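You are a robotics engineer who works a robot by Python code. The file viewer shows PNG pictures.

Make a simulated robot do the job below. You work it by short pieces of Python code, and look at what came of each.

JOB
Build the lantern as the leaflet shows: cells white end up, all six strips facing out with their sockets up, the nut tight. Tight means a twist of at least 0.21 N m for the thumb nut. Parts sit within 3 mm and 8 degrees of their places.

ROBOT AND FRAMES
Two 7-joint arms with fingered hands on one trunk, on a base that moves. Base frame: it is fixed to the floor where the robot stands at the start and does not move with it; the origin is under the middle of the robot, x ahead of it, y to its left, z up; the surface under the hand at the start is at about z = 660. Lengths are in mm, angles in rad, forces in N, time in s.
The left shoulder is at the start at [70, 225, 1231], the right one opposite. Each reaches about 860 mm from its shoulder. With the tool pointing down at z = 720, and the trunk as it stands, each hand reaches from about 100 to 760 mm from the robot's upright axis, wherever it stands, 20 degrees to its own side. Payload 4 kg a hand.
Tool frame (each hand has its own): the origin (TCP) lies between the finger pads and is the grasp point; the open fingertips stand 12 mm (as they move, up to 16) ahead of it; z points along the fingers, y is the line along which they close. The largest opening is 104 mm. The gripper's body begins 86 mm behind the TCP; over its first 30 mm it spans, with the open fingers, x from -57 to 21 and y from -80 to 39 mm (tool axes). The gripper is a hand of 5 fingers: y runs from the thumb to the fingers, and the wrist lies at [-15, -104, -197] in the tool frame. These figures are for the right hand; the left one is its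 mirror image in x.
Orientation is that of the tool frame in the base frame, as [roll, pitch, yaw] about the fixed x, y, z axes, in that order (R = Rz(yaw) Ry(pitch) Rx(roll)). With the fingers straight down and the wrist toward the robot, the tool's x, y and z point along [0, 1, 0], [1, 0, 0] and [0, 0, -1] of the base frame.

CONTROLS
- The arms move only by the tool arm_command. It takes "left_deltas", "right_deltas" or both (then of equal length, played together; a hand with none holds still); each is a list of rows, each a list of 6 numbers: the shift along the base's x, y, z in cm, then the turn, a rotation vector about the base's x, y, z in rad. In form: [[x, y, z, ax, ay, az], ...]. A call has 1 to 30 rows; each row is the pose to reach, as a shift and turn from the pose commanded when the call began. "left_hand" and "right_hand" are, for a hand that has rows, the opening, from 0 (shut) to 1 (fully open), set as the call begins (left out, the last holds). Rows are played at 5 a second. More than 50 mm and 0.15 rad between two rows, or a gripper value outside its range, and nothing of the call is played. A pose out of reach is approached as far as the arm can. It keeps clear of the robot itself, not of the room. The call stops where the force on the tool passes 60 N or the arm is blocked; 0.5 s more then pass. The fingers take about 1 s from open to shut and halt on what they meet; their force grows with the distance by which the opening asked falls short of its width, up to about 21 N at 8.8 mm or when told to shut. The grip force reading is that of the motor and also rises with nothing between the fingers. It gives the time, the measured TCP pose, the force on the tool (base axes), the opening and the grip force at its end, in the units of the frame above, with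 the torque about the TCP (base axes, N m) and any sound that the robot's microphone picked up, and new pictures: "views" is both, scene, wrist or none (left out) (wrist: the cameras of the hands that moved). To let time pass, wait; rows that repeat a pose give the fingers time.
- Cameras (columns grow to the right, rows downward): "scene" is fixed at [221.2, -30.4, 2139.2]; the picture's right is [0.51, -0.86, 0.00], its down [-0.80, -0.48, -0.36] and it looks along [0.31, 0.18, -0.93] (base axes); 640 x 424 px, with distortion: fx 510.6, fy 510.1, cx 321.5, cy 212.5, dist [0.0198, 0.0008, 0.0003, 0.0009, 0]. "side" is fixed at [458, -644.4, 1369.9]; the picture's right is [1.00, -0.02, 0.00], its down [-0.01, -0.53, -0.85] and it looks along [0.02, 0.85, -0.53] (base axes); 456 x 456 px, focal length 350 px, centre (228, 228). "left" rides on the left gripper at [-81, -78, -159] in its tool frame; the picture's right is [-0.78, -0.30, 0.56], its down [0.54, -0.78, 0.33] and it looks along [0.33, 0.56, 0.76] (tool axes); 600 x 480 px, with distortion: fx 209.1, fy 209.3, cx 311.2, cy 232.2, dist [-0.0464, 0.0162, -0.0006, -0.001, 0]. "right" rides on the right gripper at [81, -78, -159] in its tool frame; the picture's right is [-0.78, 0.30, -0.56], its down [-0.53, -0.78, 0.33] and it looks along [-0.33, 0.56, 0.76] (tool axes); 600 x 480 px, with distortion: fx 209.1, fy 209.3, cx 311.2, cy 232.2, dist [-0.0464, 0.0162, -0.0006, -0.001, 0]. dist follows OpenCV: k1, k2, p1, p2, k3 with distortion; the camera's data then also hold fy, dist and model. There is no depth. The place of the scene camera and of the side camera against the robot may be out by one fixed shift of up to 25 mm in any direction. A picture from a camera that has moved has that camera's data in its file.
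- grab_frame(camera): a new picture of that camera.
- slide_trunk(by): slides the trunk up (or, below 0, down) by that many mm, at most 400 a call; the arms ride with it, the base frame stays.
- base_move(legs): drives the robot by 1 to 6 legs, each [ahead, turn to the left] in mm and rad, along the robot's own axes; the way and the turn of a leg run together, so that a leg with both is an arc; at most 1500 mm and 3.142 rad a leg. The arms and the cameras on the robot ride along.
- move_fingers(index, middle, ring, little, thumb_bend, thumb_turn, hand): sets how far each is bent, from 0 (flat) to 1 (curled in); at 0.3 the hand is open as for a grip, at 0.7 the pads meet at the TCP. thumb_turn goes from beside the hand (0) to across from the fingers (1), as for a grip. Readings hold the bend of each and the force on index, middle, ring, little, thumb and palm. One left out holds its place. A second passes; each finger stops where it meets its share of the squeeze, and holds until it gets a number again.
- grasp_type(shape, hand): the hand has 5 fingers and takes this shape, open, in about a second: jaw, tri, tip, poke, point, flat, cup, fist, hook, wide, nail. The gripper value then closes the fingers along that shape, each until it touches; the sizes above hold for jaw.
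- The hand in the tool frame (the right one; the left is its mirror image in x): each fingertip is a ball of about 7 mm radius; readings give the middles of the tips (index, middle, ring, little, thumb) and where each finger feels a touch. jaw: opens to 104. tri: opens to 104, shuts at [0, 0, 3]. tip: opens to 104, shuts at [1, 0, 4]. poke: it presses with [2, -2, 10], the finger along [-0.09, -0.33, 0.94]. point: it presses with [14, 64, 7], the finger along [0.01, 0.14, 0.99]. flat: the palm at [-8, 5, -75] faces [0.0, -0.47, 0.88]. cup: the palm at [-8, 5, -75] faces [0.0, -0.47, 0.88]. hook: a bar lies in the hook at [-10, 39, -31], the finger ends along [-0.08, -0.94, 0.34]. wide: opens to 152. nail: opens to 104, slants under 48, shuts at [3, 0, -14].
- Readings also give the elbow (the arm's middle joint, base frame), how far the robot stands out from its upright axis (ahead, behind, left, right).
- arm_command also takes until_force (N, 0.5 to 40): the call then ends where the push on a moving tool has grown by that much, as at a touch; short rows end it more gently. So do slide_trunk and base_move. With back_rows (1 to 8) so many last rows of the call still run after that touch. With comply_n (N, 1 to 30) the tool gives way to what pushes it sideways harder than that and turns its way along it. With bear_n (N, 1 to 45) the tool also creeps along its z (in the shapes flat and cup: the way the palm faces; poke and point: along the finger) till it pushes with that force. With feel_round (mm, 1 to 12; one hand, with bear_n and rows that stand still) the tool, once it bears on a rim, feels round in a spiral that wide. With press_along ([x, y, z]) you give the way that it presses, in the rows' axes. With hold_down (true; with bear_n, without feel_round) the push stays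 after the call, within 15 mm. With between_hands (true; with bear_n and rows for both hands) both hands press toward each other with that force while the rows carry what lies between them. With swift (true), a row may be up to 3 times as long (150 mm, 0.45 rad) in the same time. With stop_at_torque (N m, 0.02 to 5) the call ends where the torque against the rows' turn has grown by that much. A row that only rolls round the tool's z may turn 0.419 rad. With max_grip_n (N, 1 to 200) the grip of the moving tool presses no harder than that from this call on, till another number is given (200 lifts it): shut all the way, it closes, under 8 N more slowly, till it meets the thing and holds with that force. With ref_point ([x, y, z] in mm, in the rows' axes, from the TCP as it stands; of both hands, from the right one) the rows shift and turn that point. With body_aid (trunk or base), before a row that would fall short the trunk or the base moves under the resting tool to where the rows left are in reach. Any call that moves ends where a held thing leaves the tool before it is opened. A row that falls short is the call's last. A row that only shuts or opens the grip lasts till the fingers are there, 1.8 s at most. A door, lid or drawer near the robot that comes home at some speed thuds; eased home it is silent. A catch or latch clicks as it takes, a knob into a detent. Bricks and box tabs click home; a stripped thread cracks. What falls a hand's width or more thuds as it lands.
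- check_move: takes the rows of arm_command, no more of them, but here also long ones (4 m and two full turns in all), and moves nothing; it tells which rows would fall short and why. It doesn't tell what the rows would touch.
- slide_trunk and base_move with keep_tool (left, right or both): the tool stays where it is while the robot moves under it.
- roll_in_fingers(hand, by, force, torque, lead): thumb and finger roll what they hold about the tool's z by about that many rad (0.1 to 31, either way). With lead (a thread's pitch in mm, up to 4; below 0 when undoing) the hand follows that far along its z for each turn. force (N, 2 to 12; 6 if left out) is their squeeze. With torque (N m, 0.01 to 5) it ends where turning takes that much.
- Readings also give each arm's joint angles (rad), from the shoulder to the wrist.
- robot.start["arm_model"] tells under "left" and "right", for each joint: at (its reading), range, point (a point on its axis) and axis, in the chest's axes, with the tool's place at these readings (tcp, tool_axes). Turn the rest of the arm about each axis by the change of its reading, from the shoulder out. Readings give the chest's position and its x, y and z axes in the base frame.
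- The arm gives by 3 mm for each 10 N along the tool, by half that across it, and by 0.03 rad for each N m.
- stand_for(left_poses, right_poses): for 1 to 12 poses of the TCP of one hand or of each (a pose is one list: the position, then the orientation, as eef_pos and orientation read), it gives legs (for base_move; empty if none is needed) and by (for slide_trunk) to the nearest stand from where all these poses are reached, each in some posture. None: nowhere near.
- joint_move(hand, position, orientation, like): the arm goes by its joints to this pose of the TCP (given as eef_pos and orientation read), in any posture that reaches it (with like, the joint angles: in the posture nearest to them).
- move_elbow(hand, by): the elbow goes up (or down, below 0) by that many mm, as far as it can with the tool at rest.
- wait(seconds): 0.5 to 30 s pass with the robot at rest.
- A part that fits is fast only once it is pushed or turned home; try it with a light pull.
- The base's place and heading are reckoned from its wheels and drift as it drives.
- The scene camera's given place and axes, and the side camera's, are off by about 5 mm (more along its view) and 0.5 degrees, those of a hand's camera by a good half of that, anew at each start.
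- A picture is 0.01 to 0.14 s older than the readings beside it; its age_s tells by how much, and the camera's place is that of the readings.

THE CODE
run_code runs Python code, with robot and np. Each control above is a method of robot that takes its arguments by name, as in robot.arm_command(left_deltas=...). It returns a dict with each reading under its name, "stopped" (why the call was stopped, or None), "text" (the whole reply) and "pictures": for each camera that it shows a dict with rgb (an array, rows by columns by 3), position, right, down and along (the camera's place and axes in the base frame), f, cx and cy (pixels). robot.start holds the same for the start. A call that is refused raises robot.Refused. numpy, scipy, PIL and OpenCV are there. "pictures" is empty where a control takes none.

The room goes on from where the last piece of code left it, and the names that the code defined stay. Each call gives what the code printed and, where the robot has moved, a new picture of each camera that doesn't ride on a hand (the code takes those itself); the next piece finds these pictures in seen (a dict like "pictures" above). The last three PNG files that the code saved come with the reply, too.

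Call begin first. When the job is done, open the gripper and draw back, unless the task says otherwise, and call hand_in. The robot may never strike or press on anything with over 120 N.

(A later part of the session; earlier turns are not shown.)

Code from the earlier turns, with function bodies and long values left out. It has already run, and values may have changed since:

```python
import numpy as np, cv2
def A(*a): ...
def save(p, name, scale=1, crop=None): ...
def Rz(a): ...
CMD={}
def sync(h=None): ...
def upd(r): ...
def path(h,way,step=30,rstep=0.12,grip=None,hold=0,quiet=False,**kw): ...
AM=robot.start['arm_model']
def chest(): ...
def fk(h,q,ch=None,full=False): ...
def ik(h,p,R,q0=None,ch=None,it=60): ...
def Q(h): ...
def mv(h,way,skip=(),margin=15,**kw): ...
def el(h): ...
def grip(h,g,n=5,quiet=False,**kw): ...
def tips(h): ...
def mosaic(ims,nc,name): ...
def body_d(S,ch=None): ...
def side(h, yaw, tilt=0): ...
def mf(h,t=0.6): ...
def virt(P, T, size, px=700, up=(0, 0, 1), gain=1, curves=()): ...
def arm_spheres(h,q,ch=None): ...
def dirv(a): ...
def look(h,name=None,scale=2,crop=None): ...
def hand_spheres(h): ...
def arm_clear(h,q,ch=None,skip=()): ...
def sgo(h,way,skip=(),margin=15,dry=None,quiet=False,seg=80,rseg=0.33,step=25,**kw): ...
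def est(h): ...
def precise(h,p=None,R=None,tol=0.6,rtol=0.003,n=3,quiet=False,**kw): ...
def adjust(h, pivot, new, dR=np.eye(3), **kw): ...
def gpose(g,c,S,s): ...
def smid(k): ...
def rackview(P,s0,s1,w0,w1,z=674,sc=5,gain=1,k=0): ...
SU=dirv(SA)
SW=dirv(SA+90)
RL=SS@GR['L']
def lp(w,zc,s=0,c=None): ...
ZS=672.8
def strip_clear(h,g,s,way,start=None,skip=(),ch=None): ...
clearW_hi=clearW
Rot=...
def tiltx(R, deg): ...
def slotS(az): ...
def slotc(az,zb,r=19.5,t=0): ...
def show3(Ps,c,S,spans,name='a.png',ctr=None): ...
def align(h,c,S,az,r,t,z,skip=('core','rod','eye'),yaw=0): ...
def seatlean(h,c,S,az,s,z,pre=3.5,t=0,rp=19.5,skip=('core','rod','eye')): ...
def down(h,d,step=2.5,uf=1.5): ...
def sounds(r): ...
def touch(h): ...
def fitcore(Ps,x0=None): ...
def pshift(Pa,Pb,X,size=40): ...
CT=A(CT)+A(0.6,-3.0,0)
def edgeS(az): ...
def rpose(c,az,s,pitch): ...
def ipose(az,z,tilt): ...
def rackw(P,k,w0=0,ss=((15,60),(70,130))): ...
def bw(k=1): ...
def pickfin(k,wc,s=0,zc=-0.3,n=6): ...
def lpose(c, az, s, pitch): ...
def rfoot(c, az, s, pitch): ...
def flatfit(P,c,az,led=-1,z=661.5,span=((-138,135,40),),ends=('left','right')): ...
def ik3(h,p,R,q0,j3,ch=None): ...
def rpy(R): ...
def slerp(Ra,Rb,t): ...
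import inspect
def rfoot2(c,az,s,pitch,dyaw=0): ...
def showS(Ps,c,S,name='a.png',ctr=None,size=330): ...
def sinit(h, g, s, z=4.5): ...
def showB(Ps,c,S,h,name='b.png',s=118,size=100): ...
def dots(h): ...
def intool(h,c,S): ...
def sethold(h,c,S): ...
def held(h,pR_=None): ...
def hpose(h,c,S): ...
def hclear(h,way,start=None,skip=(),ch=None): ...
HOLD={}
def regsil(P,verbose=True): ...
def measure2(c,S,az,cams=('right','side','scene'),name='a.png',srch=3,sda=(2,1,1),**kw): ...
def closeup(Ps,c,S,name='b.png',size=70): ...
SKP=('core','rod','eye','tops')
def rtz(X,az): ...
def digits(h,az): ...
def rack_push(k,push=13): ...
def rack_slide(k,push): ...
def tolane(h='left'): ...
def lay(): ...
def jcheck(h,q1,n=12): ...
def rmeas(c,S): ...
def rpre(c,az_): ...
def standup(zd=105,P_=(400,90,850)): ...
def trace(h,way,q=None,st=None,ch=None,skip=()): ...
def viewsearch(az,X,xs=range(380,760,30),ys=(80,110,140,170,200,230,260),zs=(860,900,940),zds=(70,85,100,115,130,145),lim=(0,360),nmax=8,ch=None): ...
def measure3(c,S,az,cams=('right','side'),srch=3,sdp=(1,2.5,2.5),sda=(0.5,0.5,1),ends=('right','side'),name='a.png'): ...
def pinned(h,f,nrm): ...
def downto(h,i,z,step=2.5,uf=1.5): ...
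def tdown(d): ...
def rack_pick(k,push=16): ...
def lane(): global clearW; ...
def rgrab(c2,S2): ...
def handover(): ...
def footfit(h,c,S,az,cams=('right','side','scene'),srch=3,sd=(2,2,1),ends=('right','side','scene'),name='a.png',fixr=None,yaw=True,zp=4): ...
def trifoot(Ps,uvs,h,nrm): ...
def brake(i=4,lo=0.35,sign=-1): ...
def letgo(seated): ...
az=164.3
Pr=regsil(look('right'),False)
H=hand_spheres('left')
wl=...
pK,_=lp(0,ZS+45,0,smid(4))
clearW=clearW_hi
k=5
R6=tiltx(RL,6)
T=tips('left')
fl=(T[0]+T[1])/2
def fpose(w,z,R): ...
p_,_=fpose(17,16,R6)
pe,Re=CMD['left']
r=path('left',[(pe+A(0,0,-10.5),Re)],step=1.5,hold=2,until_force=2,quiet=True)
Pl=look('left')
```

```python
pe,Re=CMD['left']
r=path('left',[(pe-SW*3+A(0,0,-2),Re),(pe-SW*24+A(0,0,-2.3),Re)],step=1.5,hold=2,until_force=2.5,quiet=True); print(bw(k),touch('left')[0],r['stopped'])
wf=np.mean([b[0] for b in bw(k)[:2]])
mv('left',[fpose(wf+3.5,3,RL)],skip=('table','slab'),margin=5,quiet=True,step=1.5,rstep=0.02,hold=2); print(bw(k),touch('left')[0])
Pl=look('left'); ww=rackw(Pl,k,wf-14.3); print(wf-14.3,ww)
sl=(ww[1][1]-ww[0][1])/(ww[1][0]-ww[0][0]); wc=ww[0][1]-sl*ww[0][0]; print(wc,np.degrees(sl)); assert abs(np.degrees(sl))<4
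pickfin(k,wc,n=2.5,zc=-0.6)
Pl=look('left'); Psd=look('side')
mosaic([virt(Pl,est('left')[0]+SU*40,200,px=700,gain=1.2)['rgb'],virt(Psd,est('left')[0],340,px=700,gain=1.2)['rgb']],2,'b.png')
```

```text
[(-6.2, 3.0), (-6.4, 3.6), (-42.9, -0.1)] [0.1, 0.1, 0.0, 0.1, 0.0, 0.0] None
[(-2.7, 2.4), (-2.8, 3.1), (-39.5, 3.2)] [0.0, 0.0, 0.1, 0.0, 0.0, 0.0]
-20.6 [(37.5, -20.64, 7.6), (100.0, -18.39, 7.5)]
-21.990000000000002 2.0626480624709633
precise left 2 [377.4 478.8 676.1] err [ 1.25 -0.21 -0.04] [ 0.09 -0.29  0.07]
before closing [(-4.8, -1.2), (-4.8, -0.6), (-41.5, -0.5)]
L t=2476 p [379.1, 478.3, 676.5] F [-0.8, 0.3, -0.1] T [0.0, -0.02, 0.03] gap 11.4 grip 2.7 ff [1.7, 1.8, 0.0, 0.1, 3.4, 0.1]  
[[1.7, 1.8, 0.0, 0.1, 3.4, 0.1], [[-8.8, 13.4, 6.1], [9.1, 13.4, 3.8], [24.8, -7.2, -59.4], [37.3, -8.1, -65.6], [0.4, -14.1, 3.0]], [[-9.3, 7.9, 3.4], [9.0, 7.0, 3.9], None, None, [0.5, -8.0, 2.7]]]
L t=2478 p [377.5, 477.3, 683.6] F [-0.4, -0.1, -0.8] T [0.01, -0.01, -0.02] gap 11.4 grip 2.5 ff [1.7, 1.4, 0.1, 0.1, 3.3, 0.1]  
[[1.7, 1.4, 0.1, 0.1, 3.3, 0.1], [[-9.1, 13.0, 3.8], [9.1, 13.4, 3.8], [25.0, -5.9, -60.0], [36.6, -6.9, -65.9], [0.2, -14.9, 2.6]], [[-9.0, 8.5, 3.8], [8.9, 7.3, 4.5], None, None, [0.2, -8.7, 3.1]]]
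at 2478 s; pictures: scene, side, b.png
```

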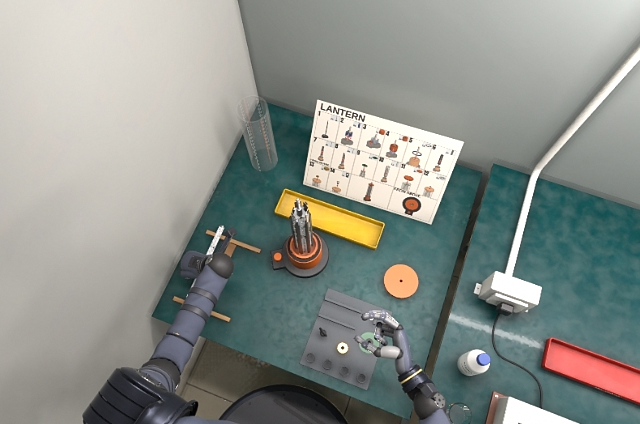

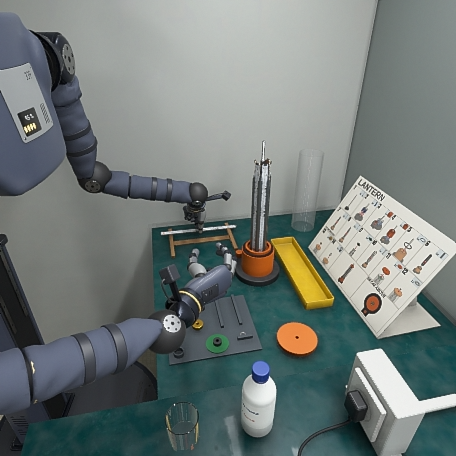

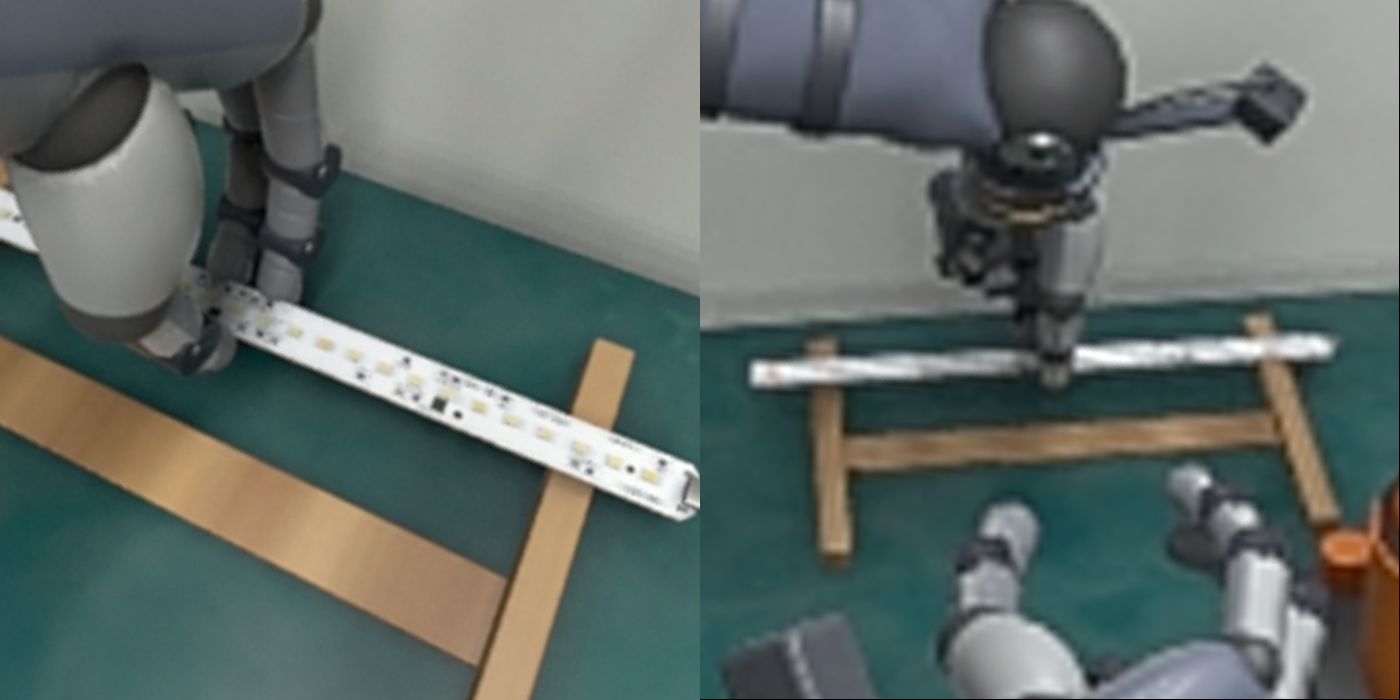

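```python
pe,Re=CMD['left']; path('left',[(pe+A(0,0,1.5)-SW*5,Rz(-2.5)@Re)],step=1.5,rstep=0.01,hold=1,quiet=True)
cLs,SLs=lane()
```

```text
(36.1, 'knob')
dry [306. 192. 685.] (53.1, 'lwall') 0 elbow moves [] [-0.22 -0.18 -0.23  1.53 -0.82 -1.62  2.  ] elbow [ 17. 163. 967.] arm/body 139 -18
[1.9, 1.5, 0.0, 0.1, 3.3, 0.1] [-0.09  0.2   0.11  1.43 -0.44 -1.4   1.7 ]
[1.8, 1.5, 0.0, 0.0, 3.3, 0.0] [-0.15  0.22 -0.24  1.56 -0.42 -1.62  2.  ]
[1.8, 1.5, 0.0, 0.0, 3.3, 0.0] [-0.17  0.16 -0.39  1.59 -0.47 -1.72  2.13]
[1.9, 1.5, 0.0, 0.0, 3.3, 0.0] [-0.14  0.04 -0.49  1.53 -0.55 -1.77  2.2 ]
L t=2493 p [306.3, 190.9, 672.4] F [-0.3, 0.4, 1.0] T [-0.02, 0.01, -0.01] gap 11.4 grip 2.1 ff [1.8, 1.6, 0.0, 0.1, 3.3, 0.0]  
L t=2495 p [306.3, 190.9, 672.5] F [-0.2, -0.2, 1.3] T [0.02, -0.01, 0.0] gap 22.8 grip 0.0 ff [0.0, 0.0, 0.1, 0.0, 0.0, 0.0]  
[]
strip centre [306.5 191.5 662. ] az 9.6
  q [-0.508  0.36   0.435  2.215  1.094 -0.691  0.709] elbow [-64.8, 348.1, 1011.4] out [496.0, 270.0, 450.0, 487.0] chest z 1287.3 clear (np.float64(73.18940207033867), 'lwall')
strip centre [304.5 190.2 662.5] az 9.5
at 2507 s; pictures: scene, side, b.png, a.png
```

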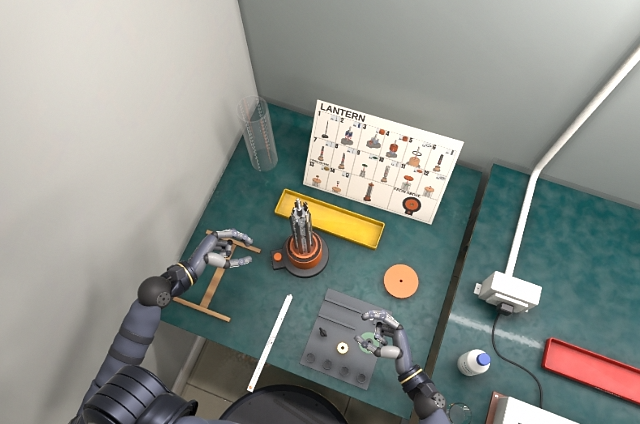

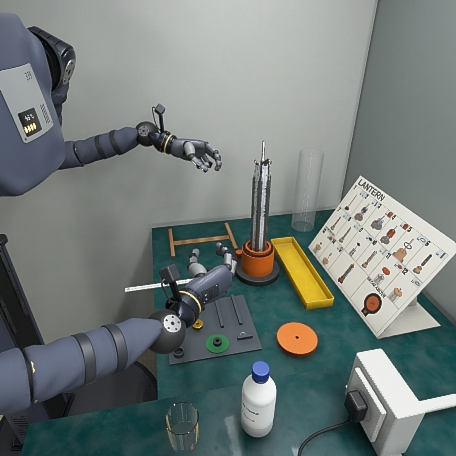

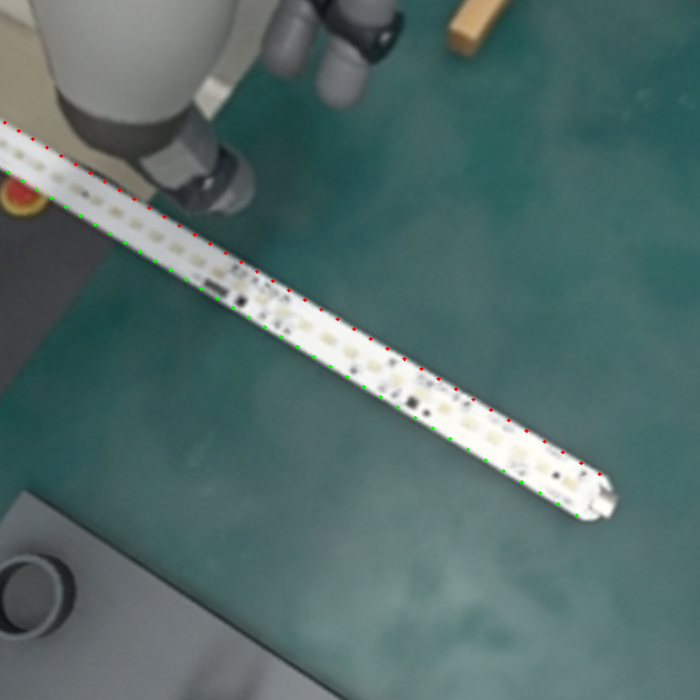

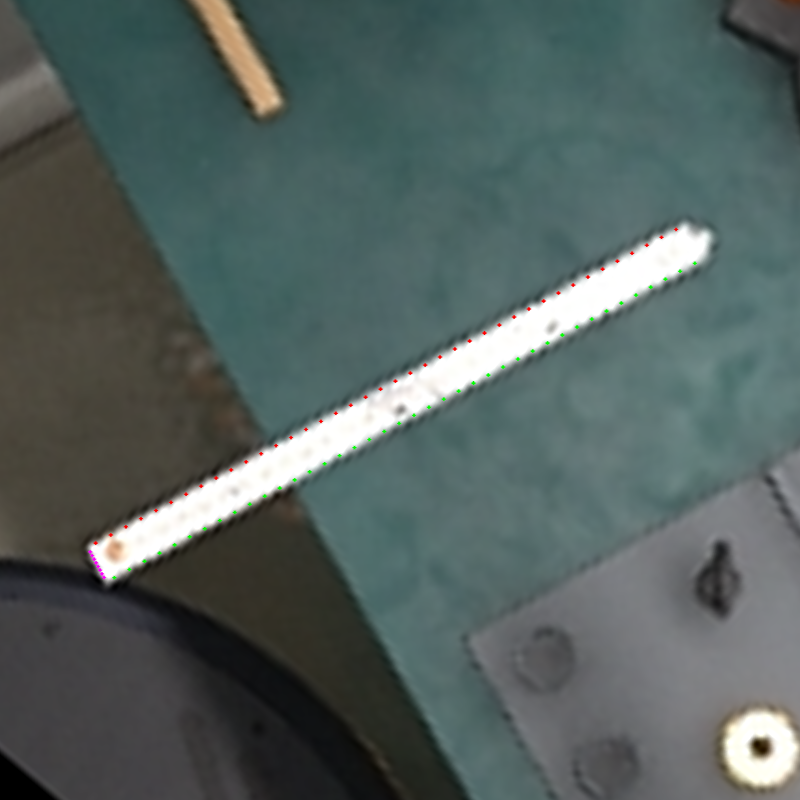

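```python
def jm(h,q):
    lo,hi=np.array(AM[h]['range']).T; m=np.minimum(q-lo,hi-q); m[1]+=0.15; m[3]+=0.1; return m.min()
qL284=A(0.31,0.24,-0.68,1.91,-1.2,-1.59,2.68); qRs=[A(0.33,0.39,-1.19,1.26,-0.01,0.55,2.04),A(0.2,0.0,-0.9,1.5,-1.2,-0.6,3.0),A(0.2,0.1,-0.8,1.6,1.2,-1.0,0.4),A(0.2,0.1,-0.8,1.6,-1.8,1.0,2.4)]
out=[]
for psi in (-15,0,15,30):
  for x in (440,500,560,620):
    for y in (40,100,160):
      if np.hypot(x-572,y-241)<100: continue
      for z in (850,920):
        pR_=A(x,y,z); RR_=side('right',psi,0); pL_=A(x,y,z+229); RL_=side('left',psi,0)
        bl=None
        for j3 in (-0.3,-0.6,-0.9):
            q,e=ik3('left',pL_,RL_,qL284,j3); c,b=arm_clear('left',q)
            s=min(jm('left',q)*150,b+10,c) if e<1e-3 else -99
            if bl is None or s>bl[0]: bl=(s,q)
        if bl[0]<25: continue
        br=None
        for q0 in qRs:
          for j3 in (-0.5,-0.9,-1.3):
            q,e=ik3('right',pR_,RR_,q0,j3); S=arm_spheres('right',q)[0]
            s=min(jm('right',q)*150,body_d(S)+10,clearW(S)[0]) if e<1e-3 else -99
            if br is None or s>br[0]: br=(s,q)
        if br[0]<20: continue
        Sa=arm_spheres('left',bl[1])[0]; Sb=arm_spheres('right',br[1])[0]
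        d=(np.linalg.norm(Sa[:,None,:3]-Sb[None,:,:3],axis=2)-Sa[:,3:4]-Sb[:,3]).min()
        out.append((min(bl[0],br[0],d+10),psi,x,y,z,bl[0],br[0],d,bl[1].round(2),br[1].round(2)))
out.sort(key=lambda o:-o[0])
for o in out[:14]: print(np.round(o[:8]).astype(int),o[8],o[9])
```

```text
[ 27  30 560 100 920  27  48  17] [ 0.45 -0.37 -0.6   1.43 -1.72 -1.82  2.69] [ 0.44 -0.08 -1.3   1.12  1.92  1.31  0.24]
[ 11   0 560  40 920  44  37   1] [ 0.42 -0.12 -0.9   1.76 -1.32 -1.66  2.61] [ 0.53 -0.29 -1.3   0.78  2.1   1.76  0.34]
[-21  15 620 100 920  43  21 -31] [ 0.49 -0.26 -0.6   1.48 -1.5  -1.59  2.69] [ 0.64 -0.41 -1.3   0.49  2.07  1.42  0.45]
at 2507 s; pictures: none, as the robot has not moved
```

```python
import time
t0=time.time()
def hoS(psi,phi,th):
    # strip frame: width direction v along both tools' z
    z=dirv(psi)*np.cos(np.radians(th))+A(0,0,-np.sin(np.radians(th)))
    lft=dirv(psi+90); up=np.cross(z,lft)
    u=up*np.cos(np.radians(phi))+lft*np.sin(np.radians(phi)); n=np.cross(u,z)
    return np.c_[u,z,n]
qLs=[qL284,A(0.0,0.2,-0.3,2.0,0.0,-0.8,2.0),A(0.2,0.2,0.2,1.8,0.8,-0.5,1.5),A(0.2,0.1,0.5,1.6,-2.0,0.5,-2.0)]
qRs2=[qRs[0],A(0.2,0.1,-0.3,1.6,1.5,1.0,0.3),A(0.2,0.1,0.0,1.6,0,1.2,0)]
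def bestik(h,p,R,seeds):
    b=(-99,None)
    for q0 in seeds:
        q,e=ik(h,p,R,q0,None,it=40)
        if e>1e-3: continue
        S=arm_spheres(h,q)[0]; s=min(jm(h,q)*150,body_d(S)+25,clearW(S)[0])
        if s>b[0]: b=(s,q)
    return b
out=[]
for psi in (-20,0,20):
  for phi in (35,60,85):
    for th in (-15,10,35):
      S=hoS(psi,phi,th)
      for c in (A(520,20,1000),A(560,40,900),A(600,0,1100)):
        pl,Rl=gpose('L_face',c,S,119); pr,Rr=gpose('N_faceB',c,S,-110)
        bl=bestik('left',pl,Rl,qLs)
        if bl[0]<30: continue
        br=bestik('right',pr,Rr,qRs2)
        if br[0]<30: continue
        Sa=arm_spheres('left',bl[1])[0]; Sb=arm_spheres('right',br[1])[0]
        d=(np.linalg.norm(Sa[:,None,:3]-Sb[None,:,:3],axis=2)-Sa[:,3:4]-Sb[:,3]).min()
        out.append((min(bl[0],br[0],d+10),psi,phi,th,*c,bl[0],br[0],d,bl[1].round(2),br[1].round(2)))
out.sort(key=lambda o:-o[0]); print(time.time()-t0)
for o in out[:20]: print(np.round(o[:10]).astype(int),o[10],o[11])
```

```text
13.005096435546875
at 2507 s; pictures: none, as the robot has not moved
```

```python
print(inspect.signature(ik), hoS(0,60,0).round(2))
for psi,phi,th in ((0,35,10),(0,60,10),(0,85,10),(20,60,10),(-20,60,10),(0,60,35),(20,85,35),(-20,35,-15)):
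    S=hoS(psi,phi,th); c=A(560,30,950)
    pl,Rl=gpose('L_face',c,S,119); pr,Rr=gpose('N_faceB',c,S,-110)
    bl=bestik('left',pl,Rl,qLs); br=bestik('right',pr,Rr,qRs2)
    print(psi,phi,th,'L',round(bl[0]),None if bl[1] is None else bl[1].round(2),'R',round(br[0]),None if br[1] is None else br[1].round(2))
```

```text
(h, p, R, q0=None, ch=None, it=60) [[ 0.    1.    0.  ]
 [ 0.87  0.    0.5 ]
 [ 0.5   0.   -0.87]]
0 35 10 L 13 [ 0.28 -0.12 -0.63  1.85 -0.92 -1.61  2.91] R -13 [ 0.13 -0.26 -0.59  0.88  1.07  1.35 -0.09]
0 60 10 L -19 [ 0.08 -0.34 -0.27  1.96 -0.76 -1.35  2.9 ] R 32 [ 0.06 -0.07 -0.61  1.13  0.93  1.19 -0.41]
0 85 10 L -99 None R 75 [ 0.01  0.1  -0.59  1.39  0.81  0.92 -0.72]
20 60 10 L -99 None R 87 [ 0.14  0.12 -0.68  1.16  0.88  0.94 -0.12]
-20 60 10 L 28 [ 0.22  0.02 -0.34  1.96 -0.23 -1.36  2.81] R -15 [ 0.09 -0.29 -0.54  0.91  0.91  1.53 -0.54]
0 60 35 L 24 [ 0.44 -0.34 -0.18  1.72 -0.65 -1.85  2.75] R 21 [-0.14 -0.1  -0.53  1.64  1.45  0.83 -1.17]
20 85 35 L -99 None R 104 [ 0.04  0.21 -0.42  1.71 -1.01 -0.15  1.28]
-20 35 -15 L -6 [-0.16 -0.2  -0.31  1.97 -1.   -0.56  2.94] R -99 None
at 2507 s; pictures: none, as the robot has not moved
```

```python
qLs=[A(0.3,0.2,-0.6,1.8,2.1,1.4,-0.3),qL284]
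qRs2=[A(0.1,0.1,-0.6,1.3,1.0,1.0,0.0),A(0.3,0.1,-1.0,1.3,1.6,1.3,0.3)]
out=[]; t0=time.time()
for psi in (-10,10,30):
  for phi in (20,45,70,90):
    for th in (-10,10,30):
      S=hoS(psi,phi,th)
      for c in (A(500,40,980),A(560,20,900),A(560,40,1050)):
        pl,Rl=gpose('L_face',c,S,119); pr,Rr=gpose('N_faceB',c,S,-110)
        br=bestik('right',pr,Rr,qRs2)
        if br[0]<35: continue
        bl=bestik('left',pl,Rl,qLs)
        if bl[0]<25: continue
        Sa=arm_spheres('left',bl[1])[0]; Sb=arm_spheres('right',br[1])[0]
        d=(np.linalg.norm(Sa[:,None,:3]-Sb[None,:,:3],axis=2)-Sa[:,3:4]-Sb[:,3]).min()
        out.append((min(bl[0],br[0],d+10),psi,phi,th,*c,bl[0],br[0],d,bl[1].round(2),br[1].round(2)))
out.sort(key=lambda o:-o[0]); print(time.time()-t0)
for o in out[:24]: print(np.round(o[:10]).astype(int),o[10],o[11])
az=104.3
for zf in (1022,850,770):
    p,R=gpose('L_face',slotc(az,zf),slotS(az),119); R=Rz(5.5)@R
    print(zf,bestik('left',p,R,qLs[:1]),bestik('left',p,R,qLs[1:]))
```

```text
8.299254655838013
[ 35  10  45  30 560  20 900  35  90  83] [ 0.37 -0.31 -0.38  1.59  2.31  1.77 -0.21] [ 0.17  0.19 -1.03  1.35  1.75  1.21 -0.61]
[ 33  10  20  30 560  20 900  33  42  57] [ 0.47 -0.31 -0.55  1.39 -0.98 -1.79  2.74] [ 0.13 -0.01 -0.95  1.24  1.85  1.33 -0.38]
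[  32   10   20  -10  560   40 1050   32   43   59] [ 0.34 -0.17 -0.83  1.82  1.71  1.72 -0.21] [ 0.4  -0.16 -1.02  0.84  1.45  1.53  0.23]
[  31  -10   70   10  560   40 1050   31   80   80] [ 0.32 -0.19 -0.2   2.12 -0.34 -1.68  2.79] [ 0.24  0.16 -1.04  1.57  1.42  1.44 -1.11]
[ 26 -10  70  30 560  20 900  26  77  92] [ 0.31 -0.22 -0.18  1.72 -0.38 -1.63  2.83] [ 0.16  0.16 -1.02  1.4   1.65  1.37 -1.03]
1022 (np.float64(31.680865206133944), array([ 0.648,  0.12 , -0.538,  2.047,  1.957,  1.796, -0.928])) (np.float64(32.271007984762), array([ 0.647,  0.117, -0.535,  2.046, -1.187, -1.792,  2.212]))
850 (np.float64(11.100192501868833), array([ 0.312,  0.181, -0.591,  1.863,  1.877,  1.671, -0.439])) (np.float64(11.114258397101366), array([ 0.326,  0.2  , -0.613,  1.863, -1.247, -1.695,  2.71 ]))
770 (np.float64(-21.899377394067642), array([ 0.228,  0.169, -0.598,  1.682,  1.834,  1.612, -0.202])) (np.float64(-21.89485552737642), array([ 0.235,  0.178, -0.609,  1.682, -1.298, -1.623,  2.942]))
at 2507 s; pictures: none, as the robot has not moved
```

```python
def sc1(h,p,R,q0,j3):
    q,e=ik3(h,p,R,q0,j3)
    if e>1e-3: return -99,q
    S=arm_spheres(h,q)[0]; return min(jm(h,q)*150,body_d(S)+15,clearW(S)[0]),q
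def ev(v,ql,qr):
    psi,phi,th,x,y,z,jl,jr=v; S=hoS(psi,phi,th); c=A(x,y,z)
    a,ql=sc1('left',*gpose('L_face',c,S,119),ql,jl); b,qr=sc1('right',*gpose('N_faceB',c,S,-110),qr,jr)
    Sa=arm_spheres('left',ql)[0]; Sb=arm_spheres('right',qr)[0]
    d=(np.linalg.norm(Sa[:,None,:3]-Sb[None,:,:3],axis=2)-Sa[:,3:4]-Sb[:,3]).min()
    return min(a,b,d+10),a,b,d,ql,qr
rng=np.random.default_rng(0); t0=time.time()
for v0,ql,qr in ((A(10,20,30,560,20,900,-0.55,-0.95),A(0.47,-0.31,-0.55,1.39,-0.98,-1.79,2.74),A(0.13,-0.01,-0.95,1.24,1.85,1.33,-0.38)),(A(-10,70,10,560,40,1050,-0.2,-1.04),A(0.32,-0.19,-0.2,2.12,-0.34,-1.68,2.79),A(0.24,0.16,-1.04,1.57,1.42,1.44,-1.11))):
    b=ev(v0,ql,qr)
    for i in range(350):
        v=v0+rng.normal(size=8)*A(4,5,5,15,12,15,0.08,0.08)
        e=ev(v,b[4],b[5])
        if e[0]>b[0]: b=e; v0=v
    print(v0.round(2),np.round(b[:4]),b[4].round(2),b[5].round(2),time.time()-t0)
```

```text
[ -0.48  25.02  32.97 594.85  35.06 894.94  -0.51  -1.32] [50. 50. 52. 61.] [ 0.56 -0.21 -0.51  1.37 -0.74 -1.67  2.67] [ 0.44 -0.09 -1.32  0.99  2.28  1.66 -0.3 ] 18.739940881729126
[ -11.36   50.14    7.26  627.94   30.06 1057.11   -0.29   -1.02] [51. 51. 60. 92.] [ 0.5  -0.21 -0.29  1.86 -0.55 -1.52  2.66] [ 0.44 -0.05 -1.02  1.11  1.56  1.61 -0.66] 34.11158561706543
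at 2507 s; pictures: none, as the robot has not moved
```

```python
rpre(cLs,9.5)
c2,S2=rmeas(cLs,SLs)
assert np.linalg.norm((c2-cLs)[:2])<3 and 658<(c2-S2[:,0]*110)[2]<663
rgrab(c2,S2)
```

```text
dry [201. 135. 669.] (27.5, 'slab') 0.0 elbow moves [9] [ 0.25  0.27 -1.5   1.31  0.88 -0.47  2.33] elbow [ 152. -294.  975.] arm/body 113 72
[ 0.06  0.44 -0.82  1.51 -0.51  0.48  2.38]
[ 0.25  0.57 -1.38  1.8  -0.01 -0.28  2.61]
[ 0.28  0.4  -1.51  1.67  0.68 -0.64  2.61]
[ 0.31  0.28 -1.6   1.32  0.87 -0.42  2.42]
  q [ 0.312  0.276 -1.595  1.319  0.871 -0.422  2.416] elbow [169.0, -298.0, 976.9] out [464.0, 270.0, 449.0, 362.0] chest z 1287.8 clear (np.float64(26.195394295437822), 'slab')
fit [-0.13  0.33 -2.86 -1.56 -1.52 -0.22 -0.24  0.43] n 171 med px 0.01
[304.4 190.  663.4] [0.986 0.162 0.027] [-0.031  0.022  0.999] foot [164.6 167.1 659.6]
precise right 2 [196.  170.9 660.4] err [-0.36 -0.09  1.35] [-0.22 -0.26 -0.08]
R t=2523 p [195.7, 170.9, 661.4] F [-0.2, -0.3, -0.1] T [-0.02, -0.01, -0.01] gap 0.0 grip 6.1 ff [3.2, 2.7, 0.0, 0.0, 5.6, 0.1]  
[[3.2, 2.7, 0.0, 0.0, 5.6, 0.1], [[8.7, 5.5, 4.3], [-8.4, 4.7, 4.0], [-24.4, -4.7, -64.9], [-36.3, -5.6, -69.6], [-0.4, -8.1, 3.1]], [[9.1, -0.7, 3.2], [-8.2, 0.5, 4.0], None, None, [0.3, -2.5, 2.7]]]
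at 2523 s; pictures: scene, side, a.png, b.png
```

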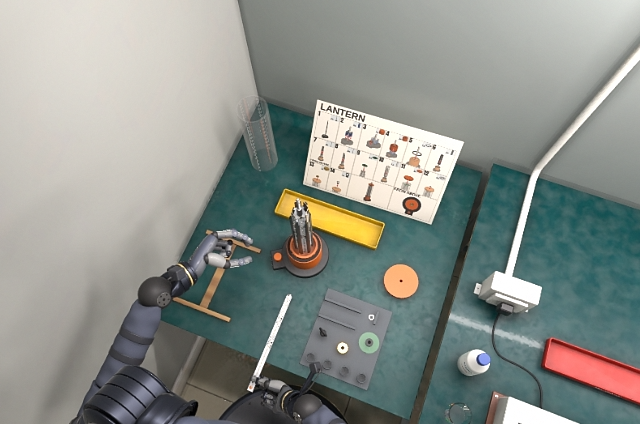

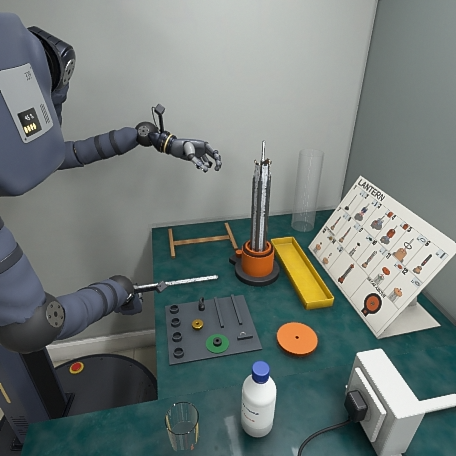

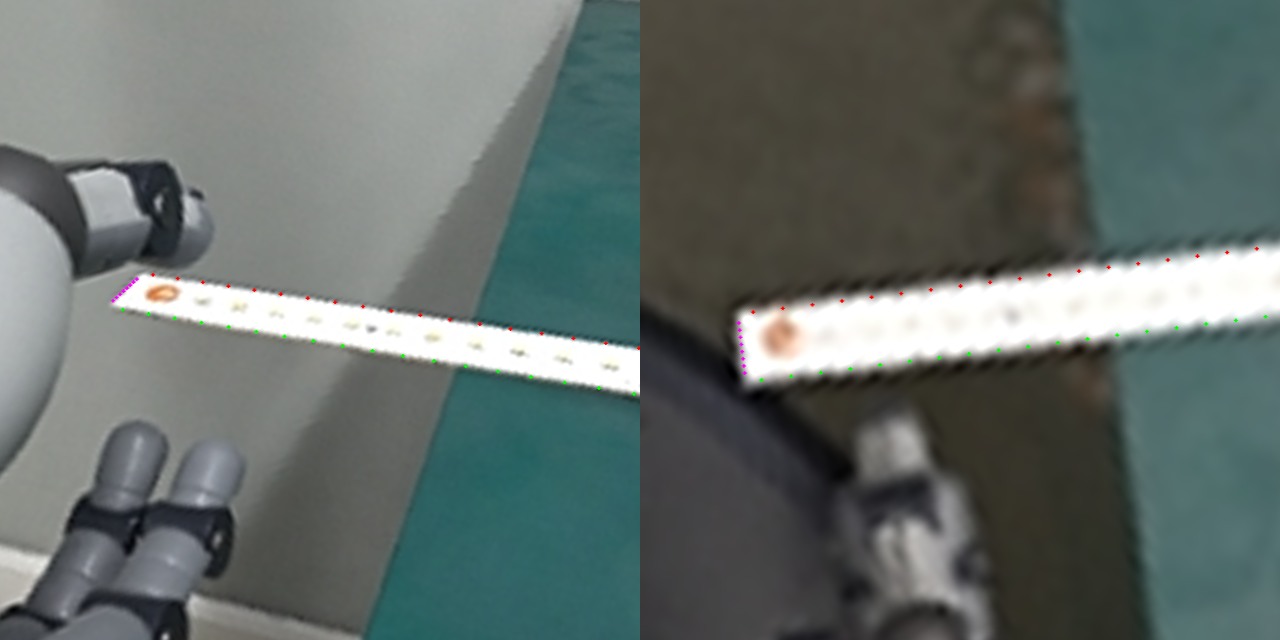

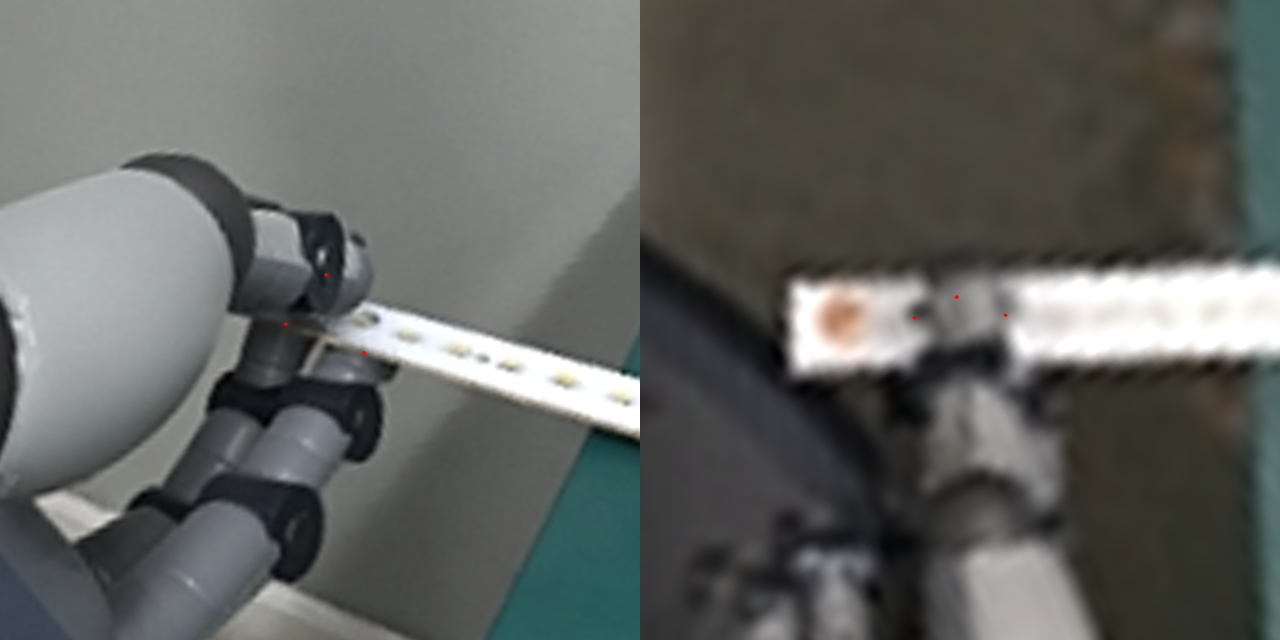

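```python
standup()
SH=hoS(0,25,33); cH=A(595,35,895)
pr,Rr=gpose('N_faceB',cH,SH,-110); pl,Rl=gpose('L_face',cH,SH,119)
qrH=A(0.44,-0.09,-1.32,0.99,2.28,1.66,-0.3)
qrH,e=ik3('right',pr,Rr,qrH,-1.3); print(qrH.round(2),e)
q0=Q('right')
wayR=[tuple(fk('right',q0*(1-t)+qrH*t)[:2]) for t in (0.25,0.5,0.75)]+[(pr,Rr)]
for p_,R_ in wayR: print(p_.round(),R_[:,0].round(2),R_[:,2].round(2))
resR=sgo('right',wayR,dry=(Q('right'),CMD['right'],None))
print(strip_clear('right','N_faceB',-110,wayR))
wayL=[(A(450,170,1060),side('left',-45,15)),(A(540,110,1080),slerp(side('left',-25,25),Rl,0.3)),(pl-Rl[:,2]*55,Rl),(pl,Rl)]
resL=sgo('left',wayL,dry=(Q('left'),CMD['left'],None))
HOLD['left']=(Rl.T@(cH-pl),Rl.T@SH@Rot.from_rotvec([np.radians(5.5),0,0]).as_matrix()); print(HOLD['left'][1].round(3))
az=104.3
pI,RI=hpose('left',slotc(az,1050,r=46),slotS(az)); pD,_=hpose('left',slotc(az,1104-119-141.7),slotS(az)); print(pI,pD,np.degrees(np.arctan2(RI[1,2],RI[0,2])))
wI=[hpose('left',A(640,90,1050),slotS(90)),hpose('left',A(670,170,1190),slotS(90)),hpose('left',A(660,290,1190),slotS(100)),(pI,RI)]
res2=sgo('left',wI,dry=resL[:3]); print(hclear('left',wI,start=(pl,Rl),skip=('tops',)))
res3=sgo('left',[(pD,RI)],dry=res2[:3],skip=SKP)
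```

```text
[[3.5, 2.5, 0.0, 0.1, 5.9, 0.1], [[8.7, 5.5, 4.3], [-8.4, 4.7, 4.0], [-24.4, -4.7, -64.9], [-36.3, -5.6, -69.6], [-0.4, -8.1, 3.1]], [[9.7, -0.1, 4.1], [-8.0, -0.9, 2.8], None, None, [0.5, -2.2, 3.6]]]
(71.0, 'housing')
dry [400.  90. 850.] (28.5, 'slab') 0.0 elbow moves [] [ 0.32  0.38 -1.16  1.26 -0.07  0.55  2.08] elbow [ 176. -331.  993.] arm/body 80 130
[ 0.26  0.3  -1.49  1.6   0.62 -0.68  2.64] [3.4, 2.4, 0.0, 0.1, 5.8, 0.0]
[ 0.27  0.5  -1.37  1.69  0.21 -0.21  2.38] [3.5, 2.2, 0.1, 0.0, 5.6, 0.1]
[ 0.32  0.38 -1.16  1.27 -0.05  0.54  2.06] [3.3, 2.3, 0.0, 0.0, 5.6, 0.0]
[[3.3, 2.3, 0.0, 0.0, 5.6, 0.0], [[8.1, 4.3, 4.2], [-8.1, 5.7, 4.4], [-25.2, -3.4, -65.3], [-36.1, -5.5, -70.2], [-0.2, -8.3, 2.9]], [[8.6, -0.4, 2.8], [-9.6, 0.2, 3.2], None, None, [1.0, -1.6, 2.9]]]
[ 0.43 -0.08 -1.3   1.    2.25  1.64 -0.31] 1.9326762412674726e-14
[443. 105. 930.] [-0.26 -0.26  0.93] [-0.02  0.96  0.26]
[513.  76. 958.] [-0.43 -0.15  0.89] [0.45 0.82 0.36]
[563.  26. 911.] [-0.18  0.19  0.96] [0.89 0.44 0.07]
[538. -11. 813.] [0.49 0.42 0.76] [ 0.84  0.   -0.54]
dry [538. -11. 813.] (68.0, 'column') 0.0 elbow moves [-4, -6, -5, -5, -5] [ 0.12 -0.3  -0.63  1.    1.55  1.27 -0.44] elbow [ 124. -118.  980.] arm/body 102 -42
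(91.8, 'mat')
dry [651.  85. 987.] (-22.9, 'column') 0.0 elbow moves [25, -24, -8] [ 0.5  -0.33 -0.35  1.36 -0.91 -1.57  2.58] elbow [ 234.  109. 1025.] arm/body 130 44
[[-1.    -0.     0.   ]
 [-0.     0.096  0.995]
 [ 0.     0.995 -0.096]]
[ 556.979  285.439 1310.7  ] [ 563.525  259.76  1104.   ] 8.799999999999999
dry [ 557.  285. 1311.] (74.1, 'core') 0 elbow moves [] [ 0.58  0.09 -0.32  2.23 -0.98 -1.57  2.01] elbow [ 265.  246. 1022.] arm/body 161 117
(32.4, 'rod')
dry [ 564.  260. 1104.] (135.6, 'column') 0 elbow moves [] [ 0.15  0.15 -0.44  1.98 -1.23 -1.36  2.66] elbow [136. 267. 967.] arm/body 136 69
at 2532 s; pictures: scene, side
```

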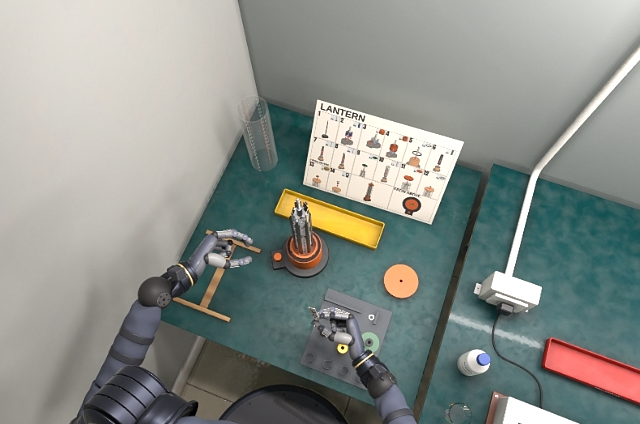

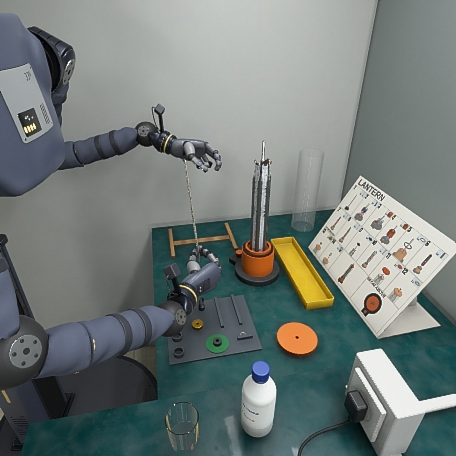

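```python
import time, inspect
r=robot.wait(seconds=0.5)
print(r['text'][:2500])
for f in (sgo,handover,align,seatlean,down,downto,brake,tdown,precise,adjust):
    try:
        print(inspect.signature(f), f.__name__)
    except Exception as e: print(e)
```

```text
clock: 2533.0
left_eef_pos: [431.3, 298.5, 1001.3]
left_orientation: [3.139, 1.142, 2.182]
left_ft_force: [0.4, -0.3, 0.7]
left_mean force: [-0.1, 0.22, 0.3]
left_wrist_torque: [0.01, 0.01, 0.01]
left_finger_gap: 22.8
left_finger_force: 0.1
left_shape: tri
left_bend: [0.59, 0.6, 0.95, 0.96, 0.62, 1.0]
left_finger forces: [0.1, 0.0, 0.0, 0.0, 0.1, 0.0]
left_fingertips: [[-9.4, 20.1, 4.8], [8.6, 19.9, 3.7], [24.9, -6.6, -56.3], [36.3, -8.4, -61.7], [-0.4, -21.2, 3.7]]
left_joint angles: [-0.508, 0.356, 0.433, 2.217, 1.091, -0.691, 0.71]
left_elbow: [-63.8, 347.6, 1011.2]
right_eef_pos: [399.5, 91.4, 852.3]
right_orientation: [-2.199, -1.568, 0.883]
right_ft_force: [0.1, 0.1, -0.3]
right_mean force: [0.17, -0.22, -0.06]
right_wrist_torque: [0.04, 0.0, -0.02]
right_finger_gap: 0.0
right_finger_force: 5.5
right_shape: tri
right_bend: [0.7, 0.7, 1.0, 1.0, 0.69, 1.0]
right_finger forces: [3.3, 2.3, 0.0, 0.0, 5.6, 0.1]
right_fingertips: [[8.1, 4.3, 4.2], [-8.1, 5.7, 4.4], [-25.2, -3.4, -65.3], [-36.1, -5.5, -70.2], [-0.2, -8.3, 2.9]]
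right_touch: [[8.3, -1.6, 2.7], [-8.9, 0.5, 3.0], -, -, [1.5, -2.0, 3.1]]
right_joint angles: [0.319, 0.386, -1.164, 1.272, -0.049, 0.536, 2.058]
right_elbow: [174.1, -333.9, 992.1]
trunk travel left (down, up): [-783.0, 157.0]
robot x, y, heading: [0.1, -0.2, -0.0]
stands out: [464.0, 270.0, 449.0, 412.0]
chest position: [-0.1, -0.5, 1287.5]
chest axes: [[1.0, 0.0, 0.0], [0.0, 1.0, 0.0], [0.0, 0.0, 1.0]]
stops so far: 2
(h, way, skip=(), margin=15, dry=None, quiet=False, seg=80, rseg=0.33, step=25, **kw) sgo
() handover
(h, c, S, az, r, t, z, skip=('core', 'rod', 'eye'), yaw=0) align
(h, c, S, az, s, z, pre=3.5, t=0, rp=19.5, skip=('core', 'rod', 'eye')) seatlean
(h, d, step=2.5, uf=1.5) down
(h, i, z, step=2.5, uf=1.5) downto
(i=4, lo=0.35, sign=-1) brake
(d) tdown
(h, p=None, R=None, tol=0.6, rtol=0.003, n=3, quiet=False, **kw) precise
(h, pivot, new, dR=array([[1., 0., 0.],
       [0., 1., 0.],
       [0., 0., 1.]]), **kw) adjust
at 2533 s; pictures: scene, side
```

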